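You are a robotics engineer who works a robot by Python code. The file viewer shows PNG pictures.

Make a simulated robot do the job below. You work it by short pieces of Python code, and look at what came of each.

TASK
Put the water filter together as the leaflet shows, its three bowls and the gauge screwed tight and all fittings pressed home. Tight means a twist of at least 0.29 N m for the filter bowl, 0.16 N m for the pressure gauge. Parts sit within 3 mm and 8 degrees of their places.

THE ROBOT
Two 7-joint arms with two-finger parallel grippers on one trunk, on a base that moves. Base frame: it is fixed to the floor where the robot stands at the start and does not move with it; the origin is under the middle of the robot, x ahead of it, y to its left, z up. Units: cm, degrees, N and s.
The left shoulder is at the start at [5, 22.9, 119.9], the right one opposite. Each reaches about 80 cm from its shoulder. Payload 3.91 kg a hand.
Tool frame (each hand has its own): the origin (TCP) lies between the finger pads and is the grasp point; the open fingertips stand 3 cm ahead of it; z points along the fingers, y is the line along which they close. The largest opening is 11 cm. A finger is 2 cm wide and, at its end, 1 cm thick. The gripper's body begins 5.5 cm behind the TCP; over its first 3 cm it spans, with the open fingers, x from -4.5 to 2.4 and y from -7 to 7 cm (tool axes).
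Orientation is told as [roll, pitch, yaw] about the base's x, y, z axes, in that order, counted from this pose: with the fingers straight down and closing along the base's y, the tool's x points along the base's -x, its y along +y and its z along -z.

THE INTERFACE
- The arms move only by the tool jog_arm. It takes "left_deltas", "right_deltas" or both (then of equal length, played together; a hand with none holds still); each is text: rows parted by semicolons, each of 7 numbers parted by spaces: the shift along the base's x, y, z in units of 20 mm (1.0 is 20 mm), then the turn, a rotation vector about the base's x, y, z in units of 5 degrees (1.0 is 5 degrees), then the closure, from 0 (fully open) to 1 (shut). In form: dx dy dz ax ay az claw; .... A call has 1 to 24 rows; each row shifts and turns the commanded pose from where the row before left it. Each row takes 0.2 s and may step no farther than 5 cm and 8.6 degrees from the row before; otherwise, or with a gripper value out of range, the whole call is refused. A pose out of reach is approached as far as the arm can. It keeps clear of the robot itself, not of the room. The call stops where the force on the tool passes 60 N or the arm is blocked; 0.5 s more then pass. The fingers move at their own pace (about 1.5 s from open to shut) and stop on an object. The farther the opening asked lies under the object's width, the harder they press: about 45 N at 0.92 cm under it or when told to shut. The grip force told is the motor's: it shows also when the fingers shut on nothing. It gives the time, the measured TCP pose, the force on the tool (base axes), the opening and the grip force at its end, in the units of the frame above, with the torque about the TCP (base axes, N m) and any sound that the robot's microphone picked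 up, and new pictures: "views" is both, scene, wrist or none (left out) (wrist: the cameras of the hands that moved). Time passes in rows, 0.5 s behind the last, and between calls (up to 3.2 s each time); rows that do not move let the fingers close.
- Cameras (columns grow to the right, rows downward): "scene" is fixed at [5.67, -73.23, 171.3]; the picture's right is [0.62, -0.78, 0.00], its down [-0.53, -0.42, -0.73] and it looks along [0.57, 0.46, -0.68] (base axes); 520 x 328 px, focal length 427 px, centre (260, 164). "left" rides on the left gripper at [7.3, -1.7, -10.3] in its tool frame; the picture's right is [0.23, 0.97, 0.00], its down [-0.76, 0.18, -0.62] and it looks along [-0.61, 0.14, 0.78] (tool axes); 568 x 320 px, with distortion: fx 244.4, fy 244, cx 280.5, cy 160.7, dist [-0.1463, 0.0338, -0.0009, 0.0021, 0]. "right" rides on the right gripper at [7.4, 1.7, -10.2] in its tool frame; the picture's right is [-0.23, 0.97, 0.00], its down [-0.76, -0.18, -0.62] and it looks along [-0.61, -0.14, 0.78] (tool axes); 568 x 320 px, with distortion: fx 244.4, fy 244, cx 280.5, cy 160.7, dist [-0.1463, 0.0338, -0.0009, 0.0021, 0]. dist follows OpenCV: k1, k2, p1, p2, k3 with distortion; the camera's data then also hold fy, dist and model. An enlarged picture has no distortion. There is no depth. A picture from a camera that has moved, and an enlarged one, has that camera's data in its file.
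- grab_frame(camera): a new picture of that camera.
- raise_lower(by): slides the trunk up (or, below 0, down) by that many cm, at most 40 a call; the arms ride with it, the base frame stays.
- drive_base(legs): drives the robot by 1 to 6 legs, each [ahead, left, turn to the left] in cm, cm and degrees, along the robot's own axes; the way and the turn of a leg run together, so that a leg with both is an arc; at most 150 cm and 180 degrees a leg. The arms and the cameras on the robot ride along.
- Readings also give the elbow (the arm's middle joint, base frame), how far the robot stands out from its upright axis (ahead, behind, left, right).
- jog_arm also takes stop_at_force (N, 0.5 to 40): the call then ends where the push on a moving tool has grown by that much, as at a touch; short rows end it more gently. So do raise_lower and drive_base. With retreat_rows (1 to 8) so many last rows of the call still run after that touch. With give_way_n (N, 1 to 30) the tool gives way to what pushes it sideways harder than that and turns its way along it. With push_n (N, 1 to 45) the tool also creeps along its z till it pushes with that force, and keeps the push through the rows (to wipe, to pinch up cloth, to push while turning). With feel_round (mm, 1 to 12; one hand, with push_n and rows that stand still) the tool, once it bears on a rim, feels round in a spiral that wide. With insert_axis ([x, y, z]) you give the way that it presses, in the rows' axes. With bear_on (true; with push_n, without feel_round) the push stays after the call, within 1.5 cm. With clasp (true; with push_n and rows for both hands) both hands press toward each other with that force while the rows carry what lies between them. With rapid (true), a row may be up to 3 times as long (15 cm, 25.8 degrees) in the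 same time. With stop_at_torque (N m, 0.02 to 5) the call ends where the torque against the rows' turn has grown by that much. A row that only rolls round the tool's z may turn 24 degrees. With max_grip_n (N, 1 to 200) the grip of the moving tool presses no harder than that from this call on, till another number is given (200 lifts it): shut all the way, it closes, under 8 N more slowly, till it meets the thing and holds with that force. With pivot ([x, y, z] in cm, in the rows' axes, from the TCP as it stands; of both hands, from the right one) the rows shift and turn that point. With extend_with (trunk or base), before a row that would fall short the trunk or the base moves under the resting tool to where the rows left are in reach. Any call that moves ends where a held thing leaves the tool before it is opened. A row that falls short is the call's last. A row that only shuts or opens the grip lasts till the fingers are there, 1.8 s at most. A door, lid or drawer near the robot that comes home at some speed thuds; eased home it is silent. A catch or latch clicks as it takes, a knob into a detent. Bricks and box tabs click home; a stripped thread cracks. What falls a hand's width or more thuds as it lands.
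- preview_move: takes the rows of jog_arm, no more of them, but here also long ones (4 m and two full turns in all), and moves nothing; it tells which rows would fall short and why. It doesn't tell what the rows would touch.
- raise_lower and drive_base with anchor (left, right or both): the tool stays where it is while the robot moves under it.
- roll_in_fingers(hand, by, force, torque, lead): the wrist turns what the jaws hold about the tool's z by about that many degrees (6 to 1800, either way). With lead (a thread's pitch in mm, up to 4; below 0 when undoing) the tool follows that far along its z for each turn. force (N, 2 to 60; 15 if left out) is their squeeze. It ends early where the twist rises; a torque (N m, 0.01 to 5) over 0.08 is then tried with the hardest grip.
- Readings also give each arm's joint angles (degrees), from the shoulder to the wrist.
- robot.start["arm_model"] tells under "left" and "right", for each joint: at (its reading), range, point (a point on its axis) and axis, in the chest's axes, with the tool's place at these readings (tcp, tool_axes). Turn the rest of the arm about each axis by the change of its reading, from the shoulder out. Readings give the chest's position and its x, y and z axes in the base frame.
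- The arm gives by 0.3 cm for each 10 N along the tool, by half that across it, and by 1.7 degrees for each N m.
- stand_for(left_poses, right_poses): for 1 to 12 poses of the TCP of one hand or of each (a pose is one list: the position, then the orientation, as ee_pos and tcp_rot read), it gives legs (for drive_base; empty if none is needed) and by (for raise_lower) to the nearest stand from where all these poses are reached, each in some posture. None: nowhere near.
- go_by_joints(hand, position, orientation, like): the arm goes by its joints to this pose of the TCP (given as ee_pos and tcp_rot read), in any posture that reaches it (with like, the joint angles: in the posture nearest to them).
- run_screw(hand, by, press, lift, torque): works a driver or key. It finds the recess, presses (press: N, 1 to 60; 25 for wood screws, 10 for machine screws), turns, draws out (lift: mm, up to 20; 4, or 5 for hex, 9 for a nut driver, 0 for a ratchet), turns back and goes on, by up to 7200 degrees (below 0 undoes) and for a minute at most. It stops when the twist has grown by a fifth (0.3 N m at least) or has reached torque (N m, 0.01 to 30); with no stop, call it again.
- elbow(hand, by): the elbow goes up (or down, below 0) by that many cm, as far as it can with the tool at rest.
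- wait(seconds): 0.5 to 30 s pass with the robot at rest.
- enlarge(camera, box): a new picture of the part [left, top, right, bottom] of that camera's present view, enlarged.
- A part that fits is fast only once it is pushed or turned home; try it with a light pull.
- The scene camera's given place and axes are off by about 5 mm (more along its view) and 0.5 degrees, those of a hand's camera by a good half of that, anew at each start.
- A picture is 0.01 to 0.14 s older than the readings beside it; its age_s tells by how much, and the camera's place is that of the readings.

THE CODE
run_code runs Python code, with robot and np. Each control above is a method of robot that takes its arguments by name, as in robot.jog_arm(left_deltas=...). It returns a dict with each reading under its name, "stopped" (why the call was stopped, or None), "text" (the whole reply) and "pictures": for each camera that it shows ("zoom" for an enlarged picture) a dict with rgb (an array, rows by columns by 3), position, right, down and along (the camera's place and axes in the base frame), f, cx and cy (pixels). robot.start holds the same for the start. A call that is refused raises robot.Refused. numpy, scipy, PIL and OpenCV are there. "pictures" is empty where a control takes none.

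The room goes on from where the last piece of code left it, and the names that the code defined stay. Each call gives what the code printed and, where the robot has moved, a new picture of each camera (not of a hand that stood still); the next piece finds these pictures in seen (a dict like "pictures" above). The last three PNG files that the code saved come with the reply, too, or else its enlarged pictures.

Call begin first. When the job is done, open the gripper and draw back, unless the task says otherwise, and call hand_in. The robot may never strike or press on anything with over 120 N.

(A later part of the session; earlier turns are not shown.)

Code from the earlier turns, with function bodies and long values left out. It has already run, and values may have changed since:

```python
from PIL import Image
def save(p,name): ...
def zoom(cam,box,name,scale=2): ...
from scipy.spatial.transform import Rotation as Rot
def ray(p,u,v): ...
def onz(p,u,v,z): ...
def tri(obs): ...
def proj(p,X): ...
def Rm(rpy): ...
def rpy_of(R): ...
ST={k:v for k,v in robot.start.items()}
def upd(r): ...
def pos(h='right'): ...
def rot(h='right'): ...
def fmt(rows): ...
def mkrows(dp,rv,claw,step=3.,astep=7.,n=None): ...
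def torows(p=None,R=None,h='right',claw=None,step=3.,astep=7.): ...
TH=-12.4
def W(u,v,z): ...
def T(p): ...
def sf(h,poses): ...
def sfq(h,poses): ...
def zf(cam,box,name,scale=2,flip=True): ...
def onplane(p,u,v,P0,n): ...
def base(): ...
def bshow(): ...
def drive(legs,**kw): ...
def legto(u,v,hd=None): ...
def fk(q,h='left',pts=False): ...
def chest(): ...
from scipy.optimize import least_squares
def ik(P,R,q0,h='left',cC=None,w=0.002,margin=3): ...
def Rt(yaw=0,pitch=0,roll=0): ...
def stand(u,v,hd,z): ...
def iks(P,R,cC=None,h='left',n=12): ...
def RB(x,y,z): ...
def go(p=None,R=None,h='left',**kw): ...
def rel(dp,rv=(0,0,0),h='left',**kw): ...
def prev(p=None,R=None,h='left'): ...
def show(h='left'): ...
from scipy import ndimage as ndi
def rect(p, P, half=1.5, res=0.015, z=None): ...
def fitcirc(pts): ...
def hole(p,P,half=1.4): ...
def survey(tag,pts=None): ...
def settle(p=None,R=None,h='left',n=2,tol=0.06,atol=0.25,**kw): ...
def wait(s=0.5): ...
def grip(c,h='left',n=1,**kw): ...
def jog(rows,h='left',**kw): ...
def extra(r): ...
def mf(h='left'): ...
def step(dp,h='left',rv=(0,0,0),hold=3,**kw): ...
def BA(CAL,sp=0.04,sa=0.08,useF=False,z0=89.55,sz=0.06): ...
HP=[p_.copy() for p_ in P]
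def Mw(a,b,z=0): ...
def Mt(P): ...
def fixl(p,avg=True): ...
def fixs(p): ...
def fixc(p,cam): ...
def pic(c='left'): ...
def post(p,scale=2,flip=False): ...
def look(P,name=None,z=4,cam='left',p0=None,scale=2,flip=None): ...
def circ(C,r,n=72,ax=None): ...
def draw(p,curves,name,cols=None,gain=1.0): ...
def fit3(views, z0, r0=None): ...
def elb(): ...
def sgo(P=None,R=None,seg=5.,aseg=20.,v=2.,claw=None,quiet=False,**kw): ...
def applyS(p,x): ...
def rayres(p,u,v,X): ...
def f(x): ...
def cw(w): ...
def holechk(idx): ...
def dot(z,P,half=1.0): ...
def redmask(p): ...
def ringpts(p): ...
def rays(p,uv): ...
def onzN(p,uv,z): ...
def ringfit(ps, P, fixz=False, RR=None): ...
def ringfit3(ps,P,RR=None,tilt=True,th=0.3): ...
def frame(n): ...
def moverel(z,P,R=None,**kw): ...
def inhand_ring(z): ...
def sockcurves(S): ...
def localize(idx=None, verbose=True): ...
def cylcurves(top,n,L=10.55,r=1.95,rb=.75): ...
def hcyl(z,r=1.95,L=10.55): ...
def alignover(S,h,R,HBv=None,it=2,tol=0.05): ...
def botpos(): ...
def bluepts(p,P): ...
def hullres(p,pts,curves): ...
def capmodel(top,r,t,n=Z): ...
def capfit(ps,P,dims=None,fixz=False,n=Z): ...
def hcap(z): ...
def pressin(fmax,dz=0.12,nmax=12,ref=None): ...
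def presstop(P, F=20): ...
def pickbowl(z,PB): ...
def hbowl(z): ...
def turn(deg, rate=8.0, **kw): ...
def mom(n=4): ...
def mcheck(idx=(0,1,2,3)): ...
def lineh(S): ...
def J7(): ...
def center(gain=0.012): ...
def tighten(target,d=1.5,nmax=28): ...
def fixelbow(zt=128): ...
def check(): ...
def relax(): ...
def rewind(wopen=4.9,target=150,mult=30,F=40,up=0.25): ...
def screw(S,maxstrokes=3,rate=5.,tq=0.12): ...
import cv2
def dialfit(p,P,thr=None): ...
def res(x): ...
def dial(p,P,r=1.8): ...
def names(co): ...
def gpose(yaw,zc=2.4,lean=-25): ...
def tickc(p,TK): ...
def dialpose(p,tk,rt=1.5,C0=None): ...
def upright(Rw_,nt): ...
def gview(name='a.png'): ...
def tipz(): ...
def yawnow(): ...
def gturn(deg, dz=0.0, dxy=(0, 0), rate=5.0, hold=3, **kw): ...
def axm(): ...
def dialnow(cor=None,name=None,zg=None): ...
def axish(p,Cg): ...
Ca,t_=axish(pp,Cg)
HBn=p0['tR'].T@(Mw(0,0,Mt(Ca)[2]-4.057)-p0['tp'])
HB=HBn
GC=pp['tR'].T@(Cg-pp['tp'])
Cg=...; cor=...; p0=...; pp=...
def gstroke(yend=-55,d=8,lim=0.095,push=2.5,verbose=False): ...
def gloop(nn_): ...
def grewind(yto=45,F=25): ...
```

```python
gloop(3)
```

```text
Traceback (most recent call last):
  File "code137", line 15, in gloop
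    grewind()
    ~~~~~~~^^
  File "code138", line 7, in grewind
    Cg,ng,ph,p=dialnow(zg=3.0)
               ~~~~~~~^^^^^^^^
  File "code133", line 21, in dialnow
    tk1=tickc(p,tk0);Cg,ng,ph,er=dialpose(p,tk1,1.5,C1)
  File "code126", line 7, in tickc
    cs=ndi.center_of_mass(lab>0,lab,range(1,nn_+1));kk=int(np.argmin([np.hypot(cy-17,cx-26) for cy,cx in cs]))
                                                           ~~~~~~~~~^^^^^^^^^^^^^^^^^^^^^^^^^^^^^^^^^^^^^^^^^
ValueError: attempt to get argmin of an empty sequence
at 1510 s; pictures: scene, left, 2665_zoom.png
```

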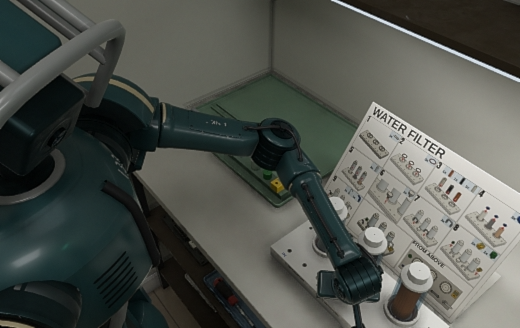

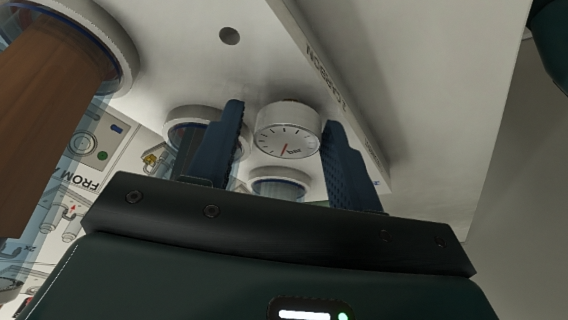

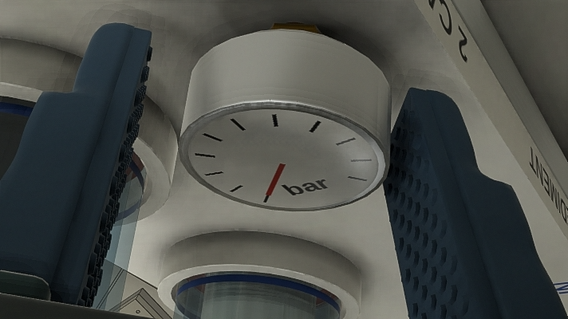

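```python
def tickc(p,TK):
    gg=p['rgb'].astype(float).mean(2);out=[]
    for a1,b1 in TK:
        x0,y0=int(a1)-26,int(b1)-17;w_=gg[y0:y0+35,x0:x0+53];bg=np.median(w_)
        lab,nn_=ndi.label(w_<bg*0.55)
        if nn_==0: out.append((np.nan,np.nan));continue
        cs=ndi.center_of_mass(lab>0,lab,range(1,nn_+1));kk=int(np.argmin([np.hypot(cy-17,cx-26) for cy,cx in cs]))
        m_=ndi.binary_dilation(lab==kk+1,iterations=2);ww=np.clip(bg*.85-w_,0,None)*m_
        cy,cx=ndi.center_of_mass(ww);out.append((x0+cx,y0+cy))
    return np.array(out)
def dialpose(p,tk,rt=1.5,C0=None):
    ok=~np.isnan(tk[:,0])
    def pts_(xx):
        Rr_=Rot.from_rotvec([xx[3],xx[4],0],degrees=True).as_matrix()
        an=np.radians(xx[5]-27*np.arange(1,11))
        return xx[:3]+(np.c_[np.cos(an),np.sin(an),0*an]*rt)@Rr_.T,Rr_[:,2]
    ff=lambda xx:(proj(p,pts_(xx)[0])-tk)[ok].ravel()
    best=min((least_squares(ff,np.r_[C0,0,0,ph]) for ph in (0,90,180,270)),key=lambda s_:s_.cost)
    best=least_squares(ff,best.x,loss='cauchy',f_scale=0.5)
    return best.x[:3],pts_(best.x)[1],best.x[5],np.median(abs(best.fun))
def gregrip(yto=45,F=25):
    Cg,ng,ph,p=dialnow(zg=3.0)
    Rw_=Rt(yto,-25.6,0);Pw_=Cg-Rw_@GC;e_=Pw_-p['tp'];print('  recentre',T(e_))
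    if np.linalg.norm(e_)>0.55: raise RuntimeError('off')
    rv_=Rot.from_matrix(Rw_@p['tR'].T).as_rotvec(degrees=True)
    rel(e_*0.7,rv_*(np.linalg.norm(rv_)>0.45),n=1)
    grip(1.0,n=2,max_grip_n=F);step([0,0,0],hold=3);print('  regrip',ST['left_width'],mf(),T(ST['left_moment']))
def grewind(yto=45,F=25):
    f_=mf();step(W(f_[0]*0.01,f_[1]*0.01,np.clip(f_[2]*0.025,-.1,.1)),hold=1)
    grip(cw(5.2),n=2)
    gturn(-(yto-yawnow()),rate=7,hold=1,stop_at_force=8)
    if ST['stopped']: raise RuntimeError('touch on rewind')
    wait();gregrip(yto,F)
gregrip()
r_s=gstroke(-55);print(r_s)
cor,p0,n_=localize(verbose=False);Cg,ng,ph,pp=dialnow(cor,'a.png',zg=3.0);print('on axis',Mt(axish(pp,Cg)[0]))
if r_s=='end': gloop(1)
Image.fromarray(np.zeros((2,2,3),np.uint8)).save('c.png')
```

```text
dial [0.062 0.091 2.978] tilt [0.876 0.178] needle 44.8 err 0.21
  recentre [-0.481 -0.096  0.225]
  regrip 3.88 [-1.721  2.099  0.36 ] [-0.035 -0.028  0.02 ]
37:0.007(4.0) 29:-0.002(0.8) 21:-0.023(0.9) 13:0.051(4.4) 5:0.026(3.6) -3:0.072(4.4) -11:0.021(4.0) -19:0.052(5.6) -27:0.037(4.4) -35:0.025(4.5) -43:0.021(3.9) -51:0.062(4.1) -55:0.003(1.0)
end
dial [ 0.033 -0.057  2.933] tilt [ 0.131 -0.639] needle 304.6 err 0.19
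on axis [-0.011 -0.01   2.97 ]
dial [0.216 0.2   2.849] tilt [-0.103 -0.223] needle 304.1 err 0.30
  recentre [ 0.006 -0.031  0.008]
  regrip 3.85 [-0.007 -0.155  0.07 ] [ 0.031 -0.003  0.   ]
37:0.027(3.2) 29:0.043(3.7) 21:0.036(1.5) 13:0.035(2.2) 5:0.009(1.3) -3:0.013(3.1) -11:0.025(3.2) -19:0.081(3.2) -27:0.059(3.9) -35:0.052(4.3) -43:0.046(3.7) -51:0.013(3.0) -55:0.044(3.4)
end
dial [ 0.12  -0.155  2.819] tilt [-0.121  0.241] needle 204.2 err 0.14
on axis [-0.015 -0.014  2.932]
left uvz [ 63.095 -44.254  93.51 ] rpy [ -0.  -25.8 -54.9] F [ 1.399 -0.307  3.   ] M [0.027 0.016 0.05 ] w 3.85 g 21.8 | J [  83.   35. -112.  109.   48.  -58.   75.] elb [ 69. -12. 123.] stop: None
at 1544 s; pictures: scene, left, a.png
```

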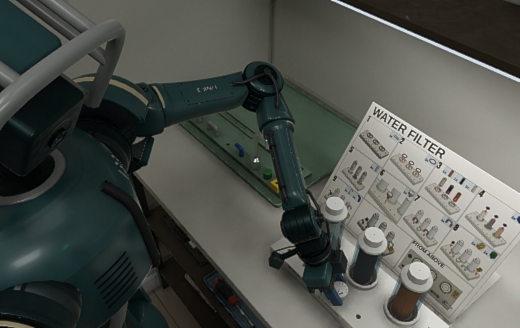

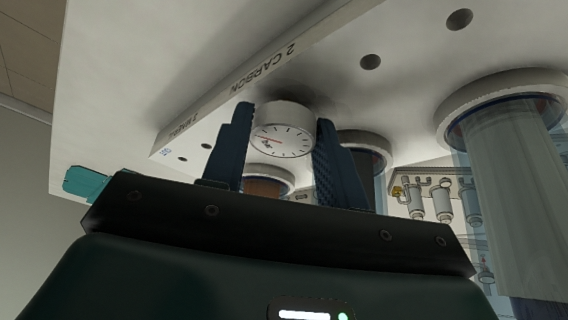

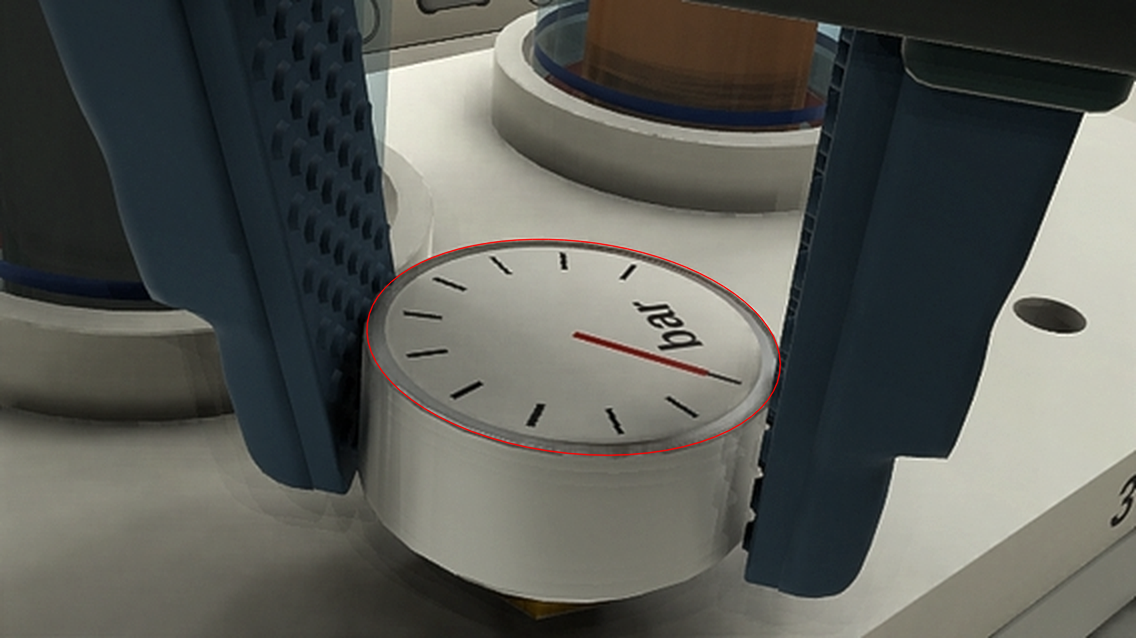

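```python
gloop(2)
```

```text
dial [0.177 0.15  2.834] tilt [ 0.882 -0.182] needle 204.9 err 0.22
  recentre [-0.239  0.11   0.174]
  regrip 3.87 [-1.934  1.858  0.24 ] [-0.05  -0.052  0.01 ]
37:-0.007(2.8) 29:-0.007(1.8) 21:-0.006(2.4) 13:0.033(4.0) 5:-0.016(3.4) -3:0.019(4.8) -11:0.017(3.8) -19:0.008(3.9) -27:-0.005(3.8) -35:0.008(3.6) -43:0.002(3.3) -51:0.018(4.4) -55:0.008(3.7)
end
dial [ 0.059 -0.095  2.844] tilt [-0.193 -0.435] needle 104.9 err 0.15
on axis [-0.017 -0.016  2.908]
dial [0.258 0.157 2.81 ] tilt [-0.136  0.126] needle 104.3 err 0.12
  recentre [-0.131  0.01  -0.031]
  regrip 3.86 [-1.807  1.794  0.31 ] [-0.031  0.003  0.05 ]
37:0.037(3.5) 29:-0.004(2.7) 21:0.033(4.9) 13:0.049(3.6) 5:0.052(2.3) -3:0.026(3.2) -11:0.03(3.1) -19:0.03(2.9) -27:0.055(3.7) -35:0.06(4.6) -43:0.013(4.2) -51:0.052(2.9) -55:-0.016(2.4)
end
dial [ 0.139 -0.17   2.746] tilt [-0.038  0.262] needle 4.1 err 0.17
on axis [-0.012 -0.011  2.872]
left uvz [ 63.231 -44.224  93.49 ] rpy [ -0.  -26.  -55.1] F [ 0.389 -0.836  3.   ] M [-0.112  0.139 -0.01 ] w 3.86 g 21.8 | J [  83.   36. -111.  109.   49.  -58.   74.] elb [ 69. -12. 122.] stop: None
at 1583 s; pictures: scene, a.png
```

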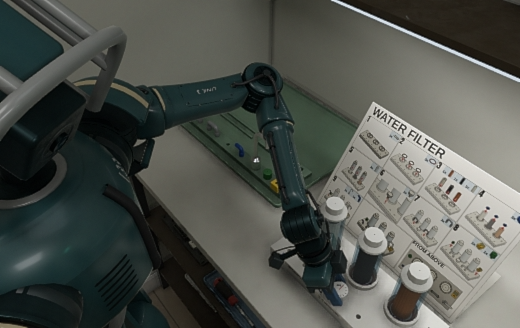

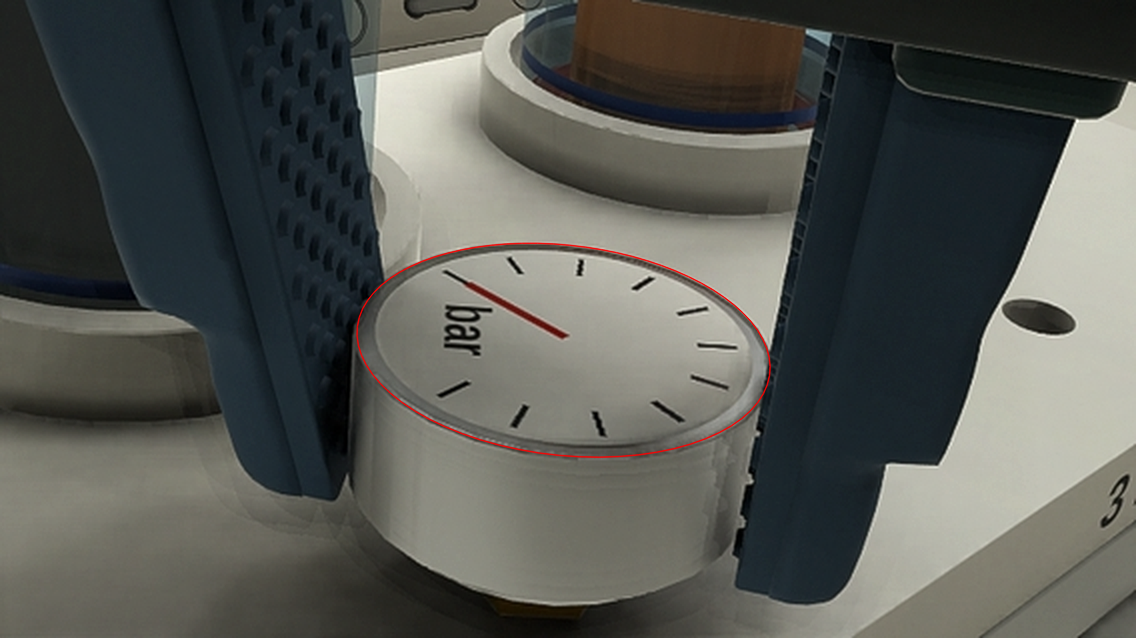

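```python
gloop(3)
```

```text
dial [0.199 0.191 2.761] tilt [ 0.61  -0.371] needle 4.7 err 0.16
  recentre [-0.265  0.195  0.147]
  regrip 3.84 [-0.365  0.217 -0.12 ] [-0.029 -0.006  0.   ]
37:0.007(2.1) 29:0.035(4.9) 21:0.058(2.9) 13:0.033(3.7) 5:0.032(3.2) -3:-0.013(4.8) -11:0.029(4.8) -19:0.048(3.4) -27:0.049(4.8) -35:0.065(4.8) -43:0.053(3.9) -52:0.006(2.6) -55:0.039(3.1)
end
dial [ 0.089 -0.119  2.769] tilt [-0.422 -0.458] needle 265.5 err 0.17
on axis [-0.013 -0.012  2.853]
dial [0.212 0.171 2.778] tilt [0.027 0.173] needle 264.8 err 0.15
  recentre [-0.14  -0.023  0.122]
  regrip 3.88 [-2.069  2.473  0.13 ] [-0.025 -0.026  0.03 ]
[(37, np.float64(-0.009), np.float64(2.7)), (29, np.float64(0.063), np.float64(0.6)), (21, np.float64(0.13), np.float64(1.0)), ('mean', np.float64(0.09))]
tight
dial [0.116 0.05  2.761] tilt [0.225 0.322] needle 241.0 err 0.17
on axis [ 0.007 -0.013  2.834]
left uvz [ 62.874 -45.439  93.5  ] rpy [  0.1 -25.6  21.1] F [-0.219 -0.867  0.2  ] M [-0.024  0.015  0.08 ] w 3.88 g 22.2 | J [ 76.  17. -99.  90.  59. -96. 137.] elb [ 66. -21. 118.] stop: None
at 1616 s; pictures: scene, left, a.png
```

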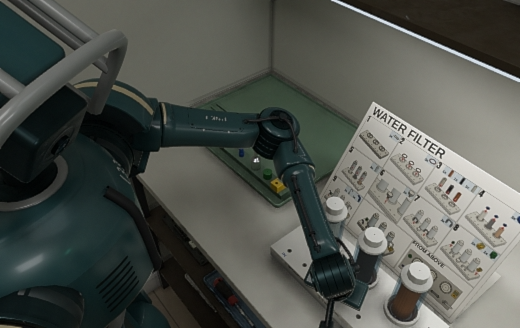

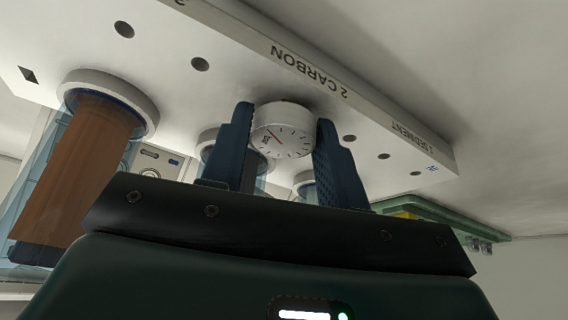

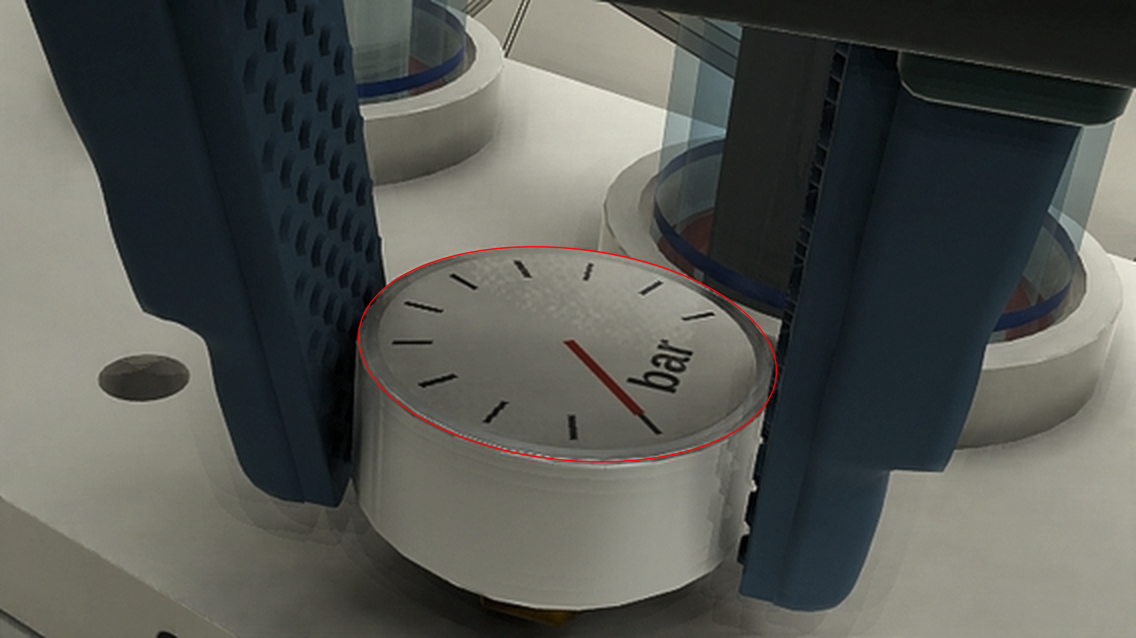

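```python
grip(1.0,n=2,max_grip_n=35)
def axmean(n=4):
    o_=[]
    for k_ in range(n): step([0,0,0],hold=2);o_.append(axm())
    return float(np.mean(o_))
print('start',axmean(),ST['left_gripper_force'])
for i_ in range(14):
    f_=mf();r_s=gturn(2,dxy=(f_[0]*0.008,f_[1]*0.008),rate=2,hold=2);m_=axmean()
    print('yaw %.1f Mz %.3f'%(yawnow(),m_),mf(),[l_ for l_ in r_s['text'].split('\n') if 'sound' in l_.lower() or 'hear' in l_.lower()])
    if m_>0.235 or ST['stopped']:break
print('final',axmean(8))
cor,p0,n_=localize(verbose=False);Cg,ng,ph,pp=dialnow(cor,'a.png',zg=2.85);print('on axis',Mt(axish(pp,Cg)[0]))
Image.fromarray(np.zeros((2,2,3),np.uint8)).save('c.png')
```

```text
start 0.03497302402753498 35.1
yaw 19.4 Mz 0.112 [-0.124 -0.508  0.25 ] []
yaw 17.3 Mz 0.131 [ 0.089 -0.779  0.18 ] []
yaw 15.4 Mz 0.206 [1.862 2.15  0.74 ] []
yaw 13.7 Mz 0.215 [2.121 2.227 2.6  ] []
yaw 11.5 Mz 0.238 [2.52  2.417 2.79 ] []
final 0.22050263275274368
dial [0.15  0.04  2.743] tilt [0.199 0.35 ] needle 231.3 err 0.12
on axis [ 0.005 -0.014  2.833]
at 1642 s; pictures: scene, left, a.png
```

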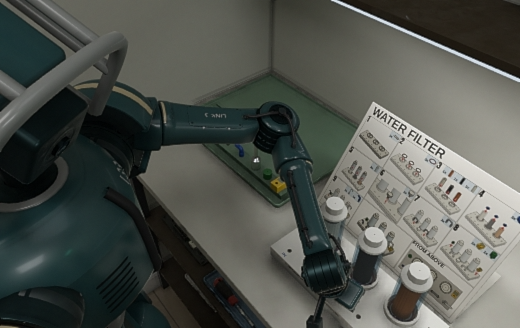

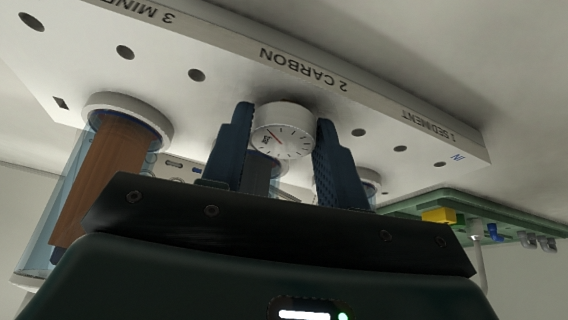

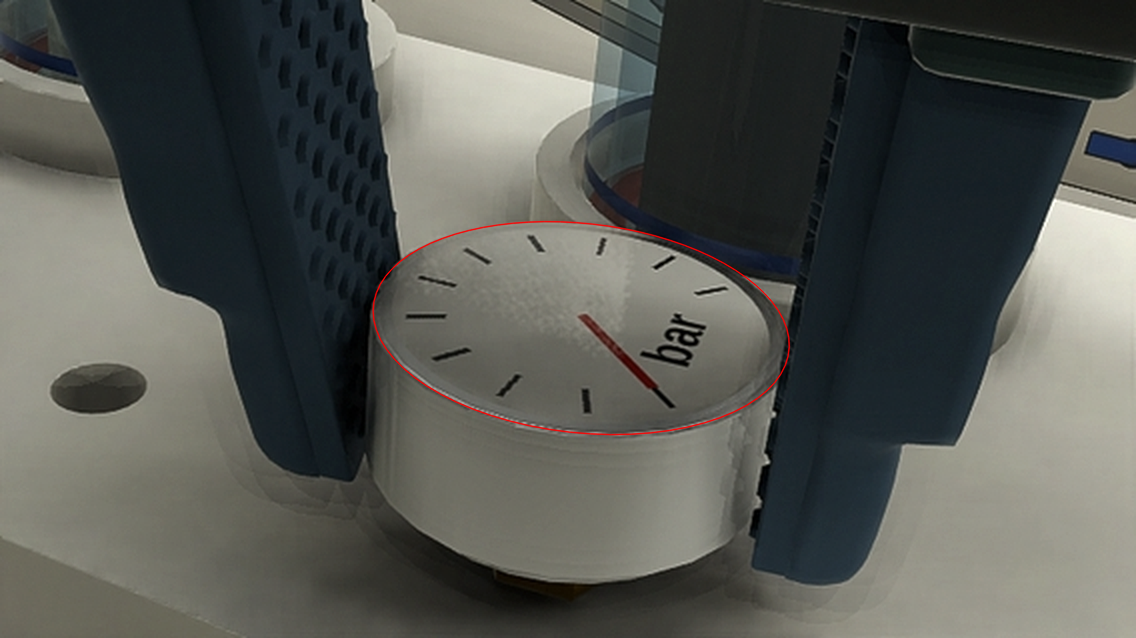

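```python
f_=mf();r_s=gturn(2,dxy=(f_[0]*0.008,f_[1]*0.008),rate=2,hold=2);print('Mz',axmean(8),mf());print(r_s['text'][-600:])
cor,p0,n_=localize(verbose=False);Cg,ng,ph,pp=dialnow(cor,zg=2.85)
grip(cw(5.2),n=2);print('zero',axmean(8))
rel([0,0,4.0],n=5,stop_at_force=6);wait();show()
cor,p0,n_=localize(verbose=False);Cg,ng,ph,pp=dialnow(cor,'a.png',zg=2.85);print('on axis',Mt(axish(pp,Cg)[0]))
sgo(Mw(-7,0,8.5),Rt(0,-25));wait()
zz_=look(Mw(0,0,1.5),'b.png',z=3.5)
Image.fromarray(np.zeros((2,2,3),np.uint8)).save('c.png')
```

```text
Mz 0.24828263426977162 [2.096 1.782 2.38 ]
-0.1, -51.9]
right_ft_force: [-0.3, -0.7, 0.7]
right_mean force: [0.3, 0.2, -0.07]
right_moment: [0.03, 0.01, -0.01]
right_width: 10.98
right_gripper_force: 0.0
right_joint angles: [148.3, 70.5, -119.7, 129.8, -59.9, 98.9, -123.4]
right_elbow: [-18.38, -68.0, 134.79]
left joints allow a turn about the tool's z of: [310.0, -100.0]
trunk travel left (down, up): [-47.5, 2.8]
robot x, y, heading: [15.01, -26.8, -51.9]
stands out: [51.3, 29.5, 37.4, 58.2]
chest position: [15.06, -26.37, 125.38]
chest axes: [[0.6151, -0.7884, 0.0002], [0.7884, 0.6151, -0.0003], [0.0001, 0.0003, 1.0]]
stops so far: 1
dial [0.184 0.041 2.724] tilt [0.16 0.32] needle 229.3 err 0.16
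zero 0.0059404067142190395
left uvz [ 62.902 -45.238  97.51 ] rpy [  0.1 -25.9   9. ] F [ 0.119 -0.076  0.   ] M [0.02  0.004 0.   ] w 5.27 g 0.1 | J [ 81.  21. -98.  98.  60. -96. 128.] elb [ 67. -20. 120.] stop: None
dial [0.169 0.037 2.677] tilt [0.37  0.528] needle 229.4 err 0.11
on axis [ 0.005 -0.016  2.833]
left uvz [ 56.718 -44.867  97.88 ] rpy [ -0.1 -24.7   0. ] F [-0.033 -0.314 -0.7  ] M [-0.008 -0.012  0.02 ] w 5.27 g 0.0 | J [ 79.  18. -99. 107.  58. -97. 131.] elb [ 66. -21. 120.] stop: None
at 1660 s; pictures: scene, left, a.png, b.png
```

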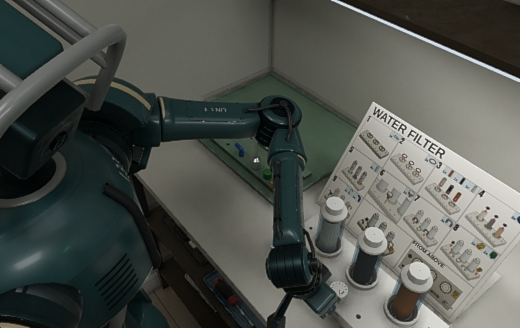

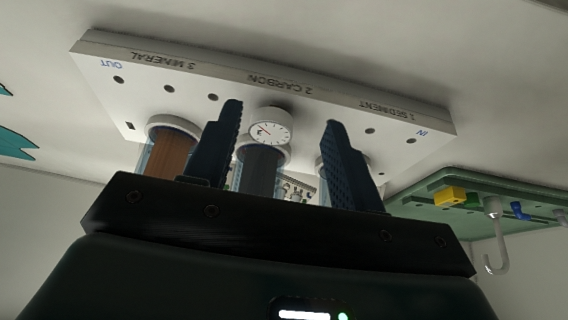

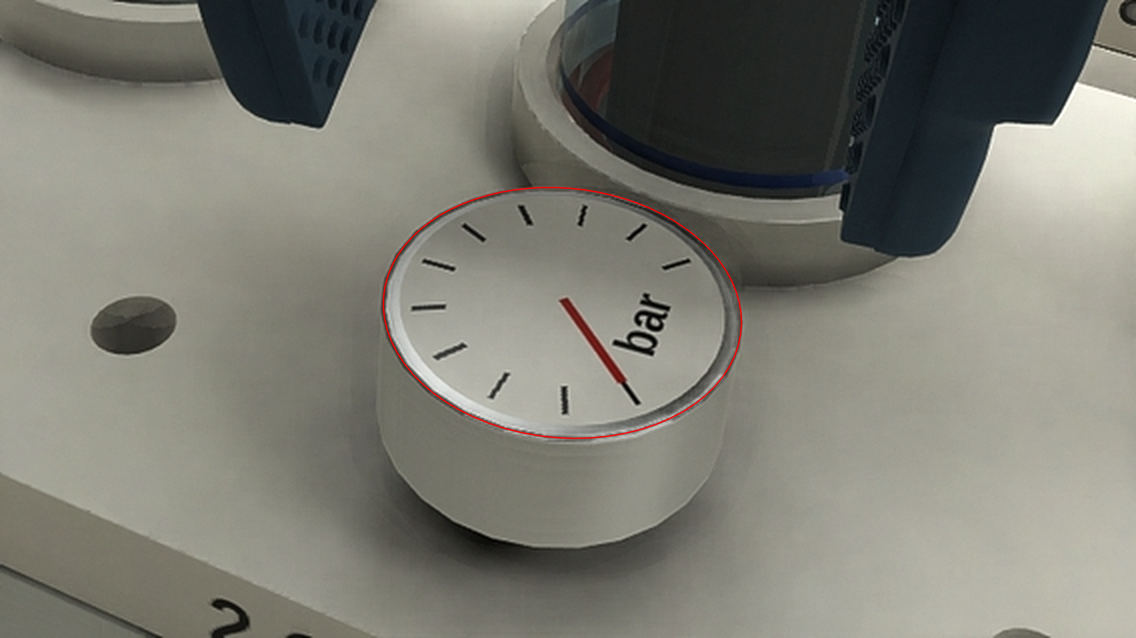

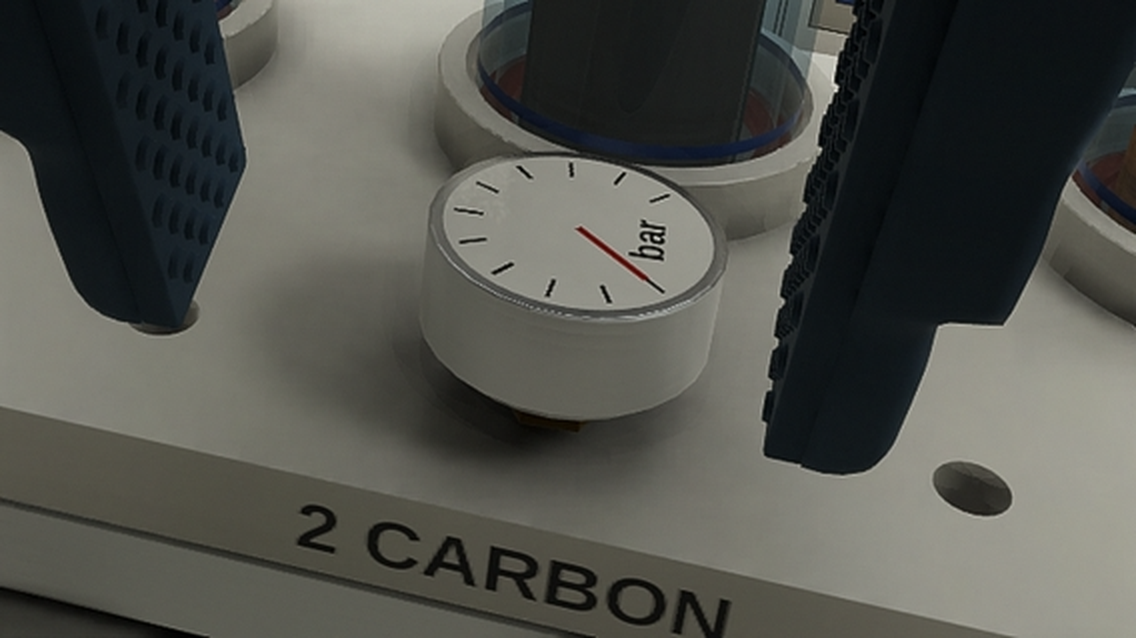

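```python
RU=Rt(1.5,-15)
q_=np.array(ST['left_joint angles'])
for P_ in (W(61,-22,101),W(63,8,100),W(74,18.2,97),W(75,18.2,92),W(75,27.4,92)):
    q_,e_,el_=ik(P_,RU,q_);print(T(P_),q_.round(),round(e_,2),el_.round())
sgo(W(59,-24,101),RU,claw=cw(7.0))
sgo(W(63,8,100.5),RU)
sgo(W(73,18.3,98),RU);wait()
UC=W(75.8,18.2,90)
za=look(UC,'a.png',z=3)
zb=look(UC+W(0,4,0),'b.png',z=6,cam='scene')
```

```text
[ 61. -22. 101.] [  85.   68. -102.  141.   64.  -88.  116.] 0.72 [ 67.   5. 124.]
[ 63.   8. 100.] [  71.  140. -104.  137.   69.  -51.   45.] 0.0 [ 36.  22. 133.]
[74.  18.2 97. ] [  80.  127. -107.  102.   86.  -50.   18.] 0.0 [ 42.  23. 128.]
[75.  18.2 92. ] [  82.  121. -117.   96.   85.  -42.   19.] 0.0 [ 45.  22. 127.]
[75.  27.4 92. ] [  92.  123. -121.   78.   97.  -47.   -6.] 0.0 [ 44.  22. 125.]
left uvz [ 59.094 -24.195 100.95 ] rpy [ -0.1 -15.3   1.5] F [ 0.767 -1.162 -0.6  ] M [0.01  0.002 0.01 ] w 6.97 g 0.1 | J [  81.   62. -100.  142.   60.  -91.  124.] elb [ 68.   2. 124.] stop: None
PREVIEW: left hand would fall short: row 1, 2, 3, 4, 5, 6, 7 (row 1: joint 4 at its end (1 is at the shoulder); short by 3.1 cm and 0.0 degrees; another posture of the arm reaches the last pose; with extend_with the robot looks for a place from which the rows are in reach)
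Traceback (most recent call last):
  File "code145", line 6, in <module>
    sgo(W(63,8,100.5),RU)
    ~~~^^^^^^^^^^^^^^^^^^
  File "code36", line 18, in sgo
    if 'every row' not in t: print('PREVIEW:',t); raise RuntimeError('unreachable')
                                                  ^^^^^^^^^^^^^^^^^^^^^^^^^^^^^^^^^
RuntimeError: unreachable
at 1666 s; pictures: scene, left
```

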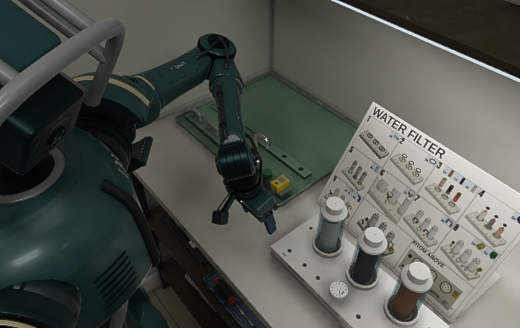

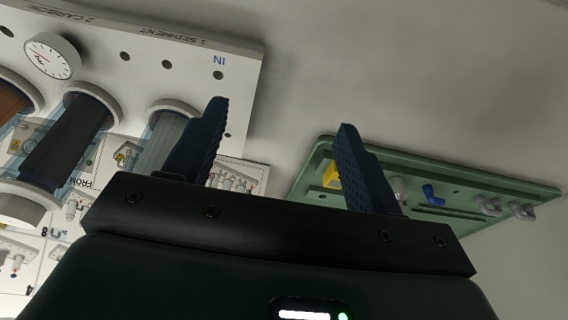

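```python
sgo(W(68,-18,100),RU)
sgo(W(68,9,100),RU)
sgo(W(73,18.3,98),RU);wait()
UC=W(75.8,18.2,90)
za=look(UC,'a.png',z=3)
zb=look(UC+W(0,4,0),'b.png',z=6,cam='scene')
```

```text
left uvz [ 68.04  -17.897 100.01 ] rpy [  0.4 -15.    1.6] F [-0.336  0.131  0.   ] M [0.001 0.041 0.   ] w 6.97 g 0.1 | J [ 80.  81. -99. 134.  61. -80.  98.] elb [ 63.  11. 126.] stop: None
left uvz [68.151  8.984 99.93 ] rpy [ -0.1 -14.6   1.4] F [1.074 0.236 0.1  ] M [0.02  0.004 0.01 ] w 6.97 g 0.1 | J [  73.  132. -102.  127.   74.  -52.   42.] elb [ 40.  22. 132.] stop: None
left uvz [72.868 18.356 98.04 ] rpy [ -0.3 -14.9   1.5] F [-0.164 -0.65   0.9  ] M [-0.025 -0.026  0.03 ] w 6.97 g 0.0 | J [  75.  128. -105.  104.   88.  -47.   18.] elb [ 42.  22. 131.] stop: None
at 1677 s; pictures: scene, left, a.png, b.png
```

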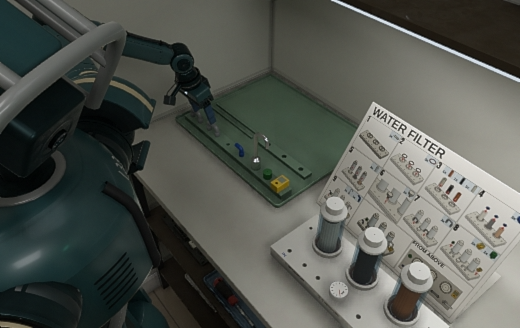

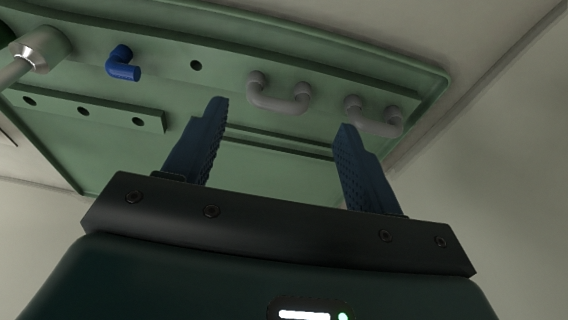

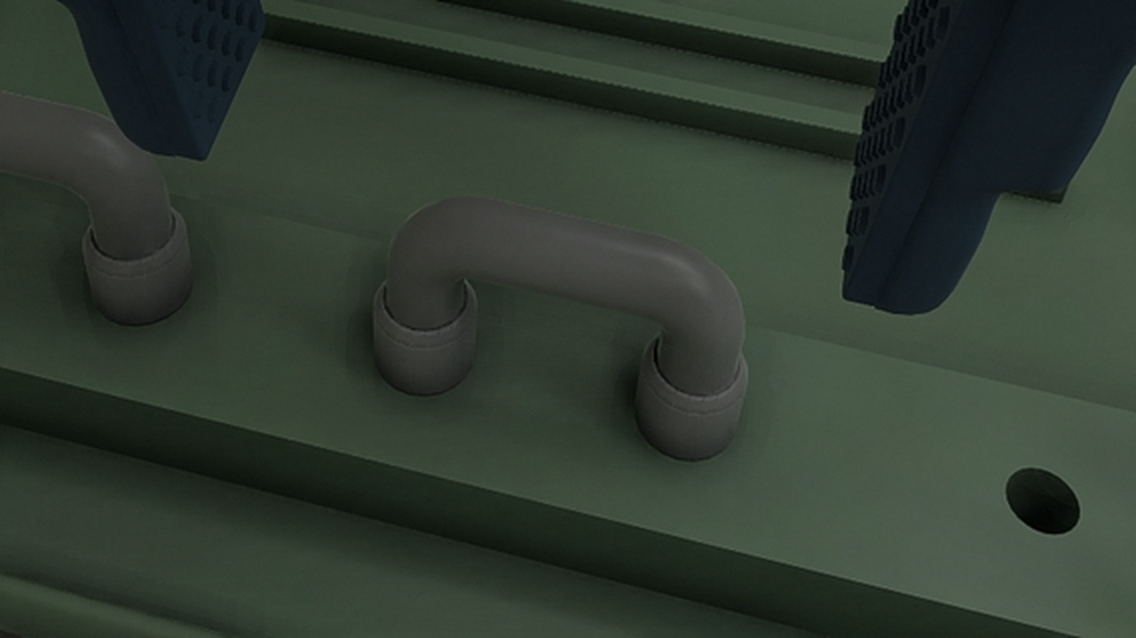

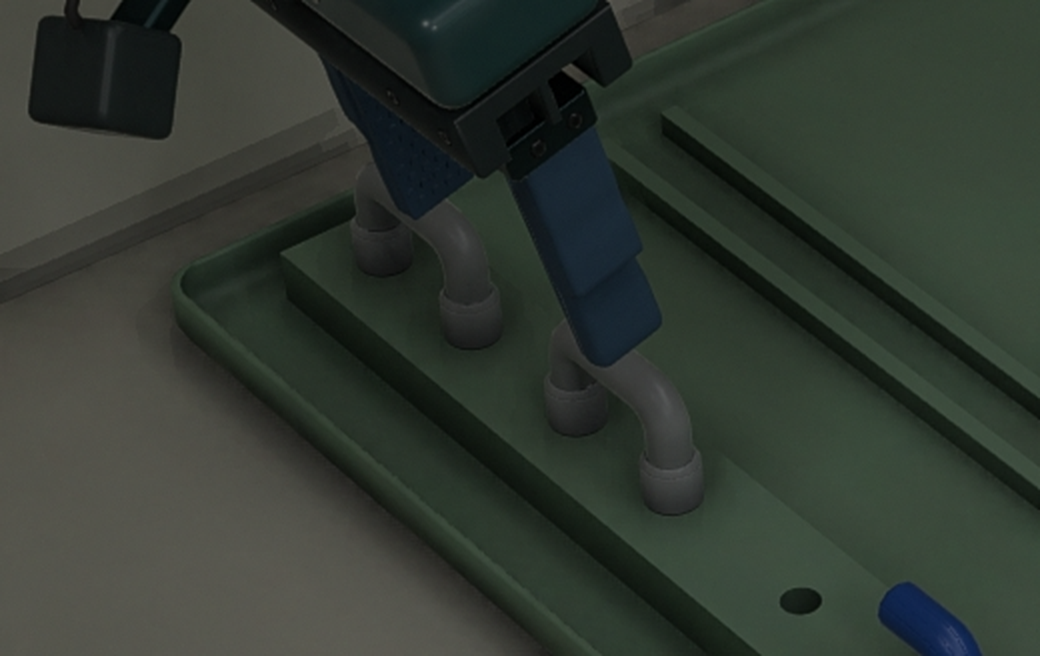

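```python
def sdcyl(rho,zz,r,z0,z1,ch=0.0):
    dx=rho-r;dz=np.maximum(z0-zz,zz-z1)
    d=np.minimum(np.maximum(dx,dz),0)+np.hypot(np.maximum(dx,0),np.maximum(dz,0))
    if ch>0: d=np.maximum(d,(dx+(z0-zz)+ch)/np.sqrt(2))
    return d
def sdU(X_,dm):
    rt,H_,rb,rc_,hc,Ls=dm[:6];x_,y_,z_=X_[...,0],abs(X_[...,1]),X_[...,2]
    qx,qy=y_-(2.1-rb),z_-(H_-rb)
    d2=np.hypot(np.maximum(qx,0),np.maximum(qy,0))+np.minimum(np.maximum(qx,qy),0)-rb
    d=np.maximum(np.hypot(d2,x_)-rt,0.4-z_);rho=np.hypot(x_,y_-2.1)
    d=np.minimum(d,sdcyl(rho,z_,rc_,0,hc,0.06))
    if Ls>0: d=np.minimum(d,sdcyl(rho,z_,0.5,-Ls,0.1,0.09))
    return d
def rays(p,pts2):
    rr2=[ray(p,a1,b1) for a1,b1 in pts2];D_=np.array([r1[1] for r1 in rr2]);return rr2[0][0],D_/np.linalg.norm(D_,axis=1)[:,None]
def silres(o_,D_,P_,R_,sd,dm,mid=(0,0,1.5),half=3.5,ds=0.06):
    t0=D_@(P_+R_@np.array(mid)-o_);ts=t0[:,None]+np.arange(-half,half,ds)[None]
    X_=((o_-P_)@R_)+ts[...,None]*(D_@R_)[:,None,:]
    return sd(X_,dm).min(1)
def contour(mask,seed,stepc=6):
    m_=cv2.morphologyEx(mask.astype(np.uint8),cv2.MORPH_OPEN,np.ones((3,3),np.uint8))
    m_=cv2.morphologyEx(m_,cv2.MORPH_CLOSE,np.ones((5,5),np.uint8))
    n1_,lab=cv2.connectedComponents(m_);kk=lab[int(seed[1]),int(seed[0])];assert kk>0
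    c_1=max(cv2.findContours((lab==kk).astype(np.uint8),cv2.RETR_EXTERNAL,cv2.CHAIN_APPROX_NONE)[0],key=len)[:,0,:].astype(float)
    return c_1[::stepc]
def greymask(p):
    im_=ndi.gaussian_filter(p['rgb'].astype(float),(1,1,0));return (im_[...,1]-im_[...,0])/(im_[...,1]+3)<0.08
def Rloc(yaw,tx=0,ty=0): return Rot.from_euler('xyz',[tx,ty,yaw+TH],degrees=True).as_matrix()
def render(p,P_,R_,sd,dm,name,mid=(0,0,1.5),half=4,gain=1.5,pts2=None,st=3):
    H_,W_=p['rgb'].shape[:2];yy,xx=np.mgrid[0:H_:st,0:W_:st]
    o_,Da=rays(p,[(0,0),(W_,0),(0,H_)]);Da=Da/(Da@p['along'])[:,None]
    D_=Da[0]+(xx.ravel()/W_)[:,None]*(Da[1]-Da[0])+(yy.ravel()/H_)[:,None]*(Da[2]-Da[0]);D_/=np.linalg.norm(D_,axis=1)[:,None]
    cm=P_+R_@np.array(mid)-o_;near=np.linalg.norm(np.cross(D_,cm),axis=1)<half+0.5
    d=np.ones(len(D_));idx=np.nonzero(near)[0]
    for k1 in range(0,len(idx),4000): d[idx[k1:k1+4000]]=silres(o_,D_[idx[k1:k1+4000]],P_,R_,sd,dm,mid,half,0.1)
    d=ndi.map_coordinates(d.reshape(yy.shape),np.mgrid[0:H_,0:W_]/st,order=1,mode='nearest')
    im_=np.clip(p['rgb']*gain,0,255).astype(np.uint8).copy()
    cv2.drawContours(im_,cv2.findContours((d<0).astype(np.uint8),cv2.RETR_LIST,cv2.CHAIN_APPROX_NONE)[0],-1,(255,0,0),1)
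    if pts2 is not None:
        for a1,b1 in pts2: cv2.circle(im_,(int(a1),int(b1)),1,(0,255,255),-1)
    Image.fromarray(im_).save(name)
cu=contour(greymask(za),(560,250));ou,Du=rays(za,cu)
hg=hole(za,W(76.1,10.65,87.8));print('gauge hole',T(hg[0]),hg[1])
fU=lambda xx:np.r_[silres(ou,Du,xx[:3],Rloc(xx[3],xx[4],xx[5]),sdU,list(xx[6:])+[0]),xx[4]*0.01,xx[5]*0.01]
sU=least_squares(fU,np.r_[W(75.8,18.2,87.8),1.5,0,0,0.6,3.0,1.0,0.75,1.1],loss='soft_l1',f_scale=0.02,diff_step=1e-4,x_scale=[.1]*3+[1]*3+[.1]*5)
print(T(sU.x[:3]),sU.x[3:],np.std(sU.fun))
render(za,sU.x[:3],Rloc(*sU.x[3:6]),sdU,list(sU.x[6:])+[0],'a.png',pts2=cu)
render(zb,sU.x[:3],Rloc(*sU.x[3:6]),sdU,list(sU.x[6:])+[0],'b.png')
```

```text
gauge hole [76.021 10.734 87.8  ] 0.5334321091763115
[75.759 18.201 88.033] [ 0.289 -0.525  0.252  0.54   3.023  0.921  0.725  1.068] 0.04958755005790689
at 1677 s; pictures: a.png, b.png
```

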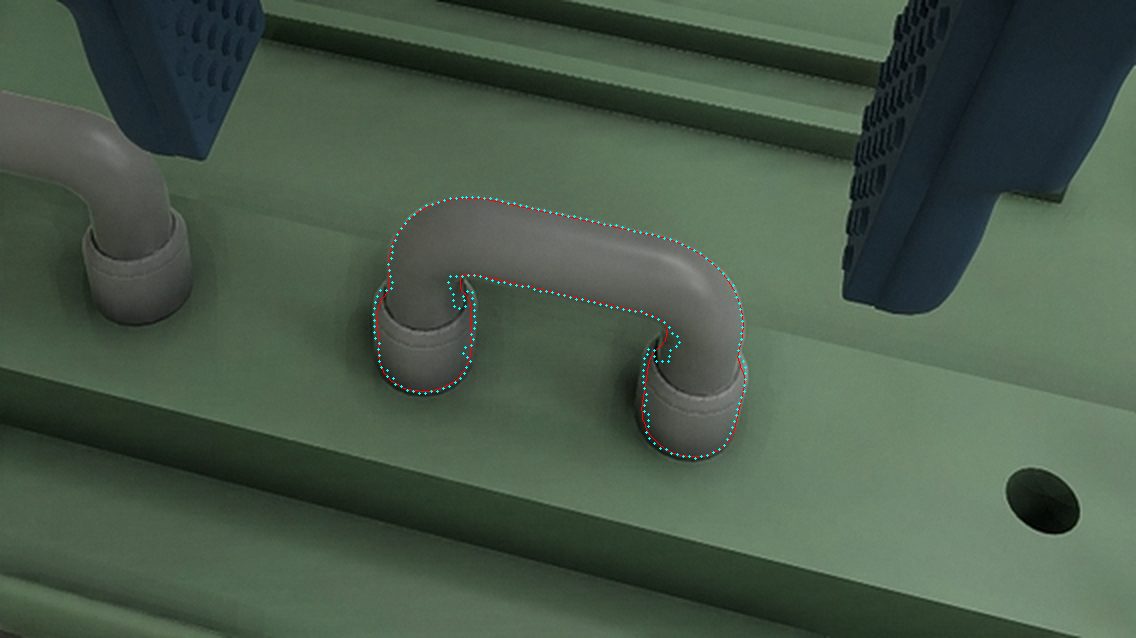

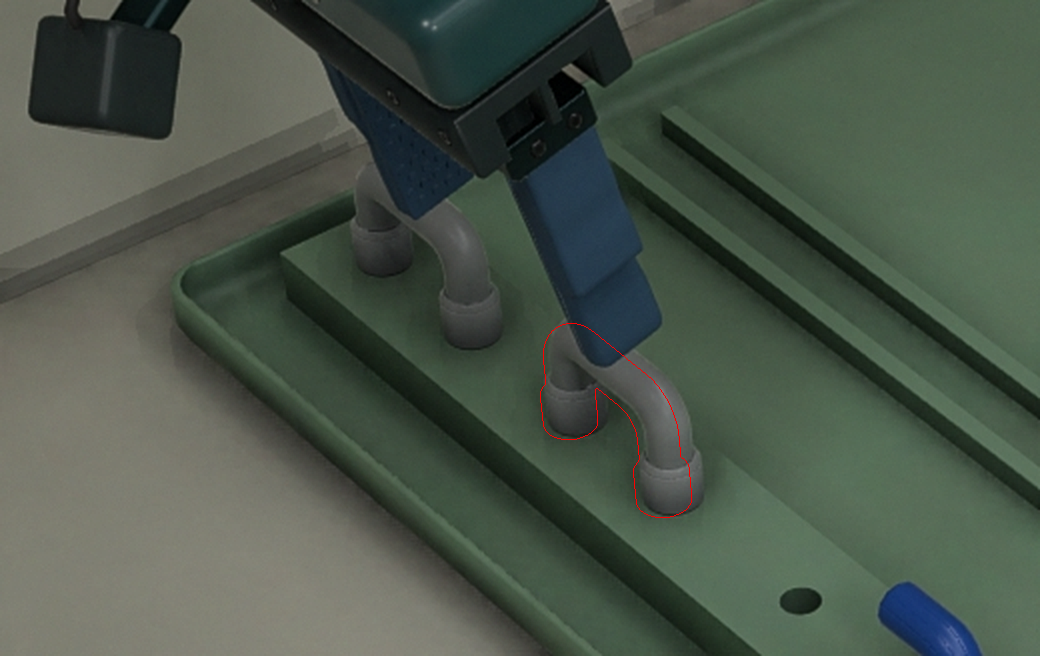

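```python
def edgeyaw(p,A_,B_,z_):
    gg=ndi.gaussian_filter(p['rgb'].astype(float).mean(2),1.2);Q=[]
    for s1 in np.linspace(0,1,30):
        a1,b1=np.array(A_)*(1-s1)+np.array(B_)*s1;a1=int(a1);ys=np.arange(int(b1)-8,min(int(b1)+9,gg.shape[0]));g1_=np.diff(gg[ys,a1]);Q.append(T(onz(p,a1,ys[g1_.argmin()]+.5,z_)))
    Q=np.array(Q);k1=np.polyfit(Q[:,1],Q[:,0],1);return -np.degrees(np.arctan(k1[0])),np.std(np.polyval(k1,Q[:,1])-Q[:,0])
print('strip yaw',edgeyaw(za,(10,370),(1080,617),88.0))
UD=[0.56,3.03,0.93,0.77,1.08,0]
def fitU(p,P_,yaw,seed=None,cu=None,dm=None,free_tilt=True,wt=0.02):
    dm=UD if dm is None else dm
    if cu is None: cu=contour(greymask(p),proj(p,P_+[0,0,3.0])[0] if seed is None else seed)
    o_,D_=rays(p,cu)
    ff=lambda xx:np.r_[silres(o_,D_,xx[:3],Rloc(xx[3],xx[4],xx[5]),sdU,dm),xx[4]*wt,xx[5]*wt]
    s_=least_squares(ff,np.r_[P_,yaw,0,0],loss='cauchy',f_scale=0.03,diff_step=1e-4,x_scale=[.1]*3+[1]*3)
    print('U',T(s_.x[:3]),s_.x[3:],'res',np.median(abs(s_.fun)).round(3));return s_.x,cu
xU,cu=fitU(za,sU.x[:3],1.0)
RU=Rt(1.2,-15)
PU=xU[:3]+[0,0,0.6]-RU@np.array([0,0,3.0])
moverel(za,PU+[0,0,3.6],RU,n=4,claw=cw(7.0));wait();show()
za=look(xU[:3]+[0,0,1.5],None,z=2.6);xU,cu=fitU(za,xU[:3],1.0)
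render(za,xU[:3],Rloc(*xU[3:]),sdU,UD,'a.png',pts2=cu)
print('in tool',za['tR'].T@(xU[:3]-za['tp']),'want',RU.T@np.array([0,0,-4.2])+[0,0,3])
Image.fromarray(np.zeros((2,2,3),np.uint8)).save('c.png')
```

```text
strip yaw (np.float64(1.8951629382756694), np.float64(0.06461680437971636))
U [75.938 18.25  87.838] [ 0.854  0.283 -0.147] res 0.012
left uvz [75.241 17.997 95.02 ] rpy [  0.1 -15.2   1.1] F [-0.033 -0.314  0.5  ] M [-0.013 -0.034  0.03 ] w 6.97 g 0.2 | J [  78.  122. -110.   99.   86.  -44.   19.] elb [ 45.  22. 129.] stop: None
U [76.022 18.223 87.899] [ 0.645 -0.042 -0.28 ] res 0.012
in tool [1.095 0.257 7.149] want [ 1.087 -0.     7.057]
at 1679 s; pictures: scene, left, a.png
```

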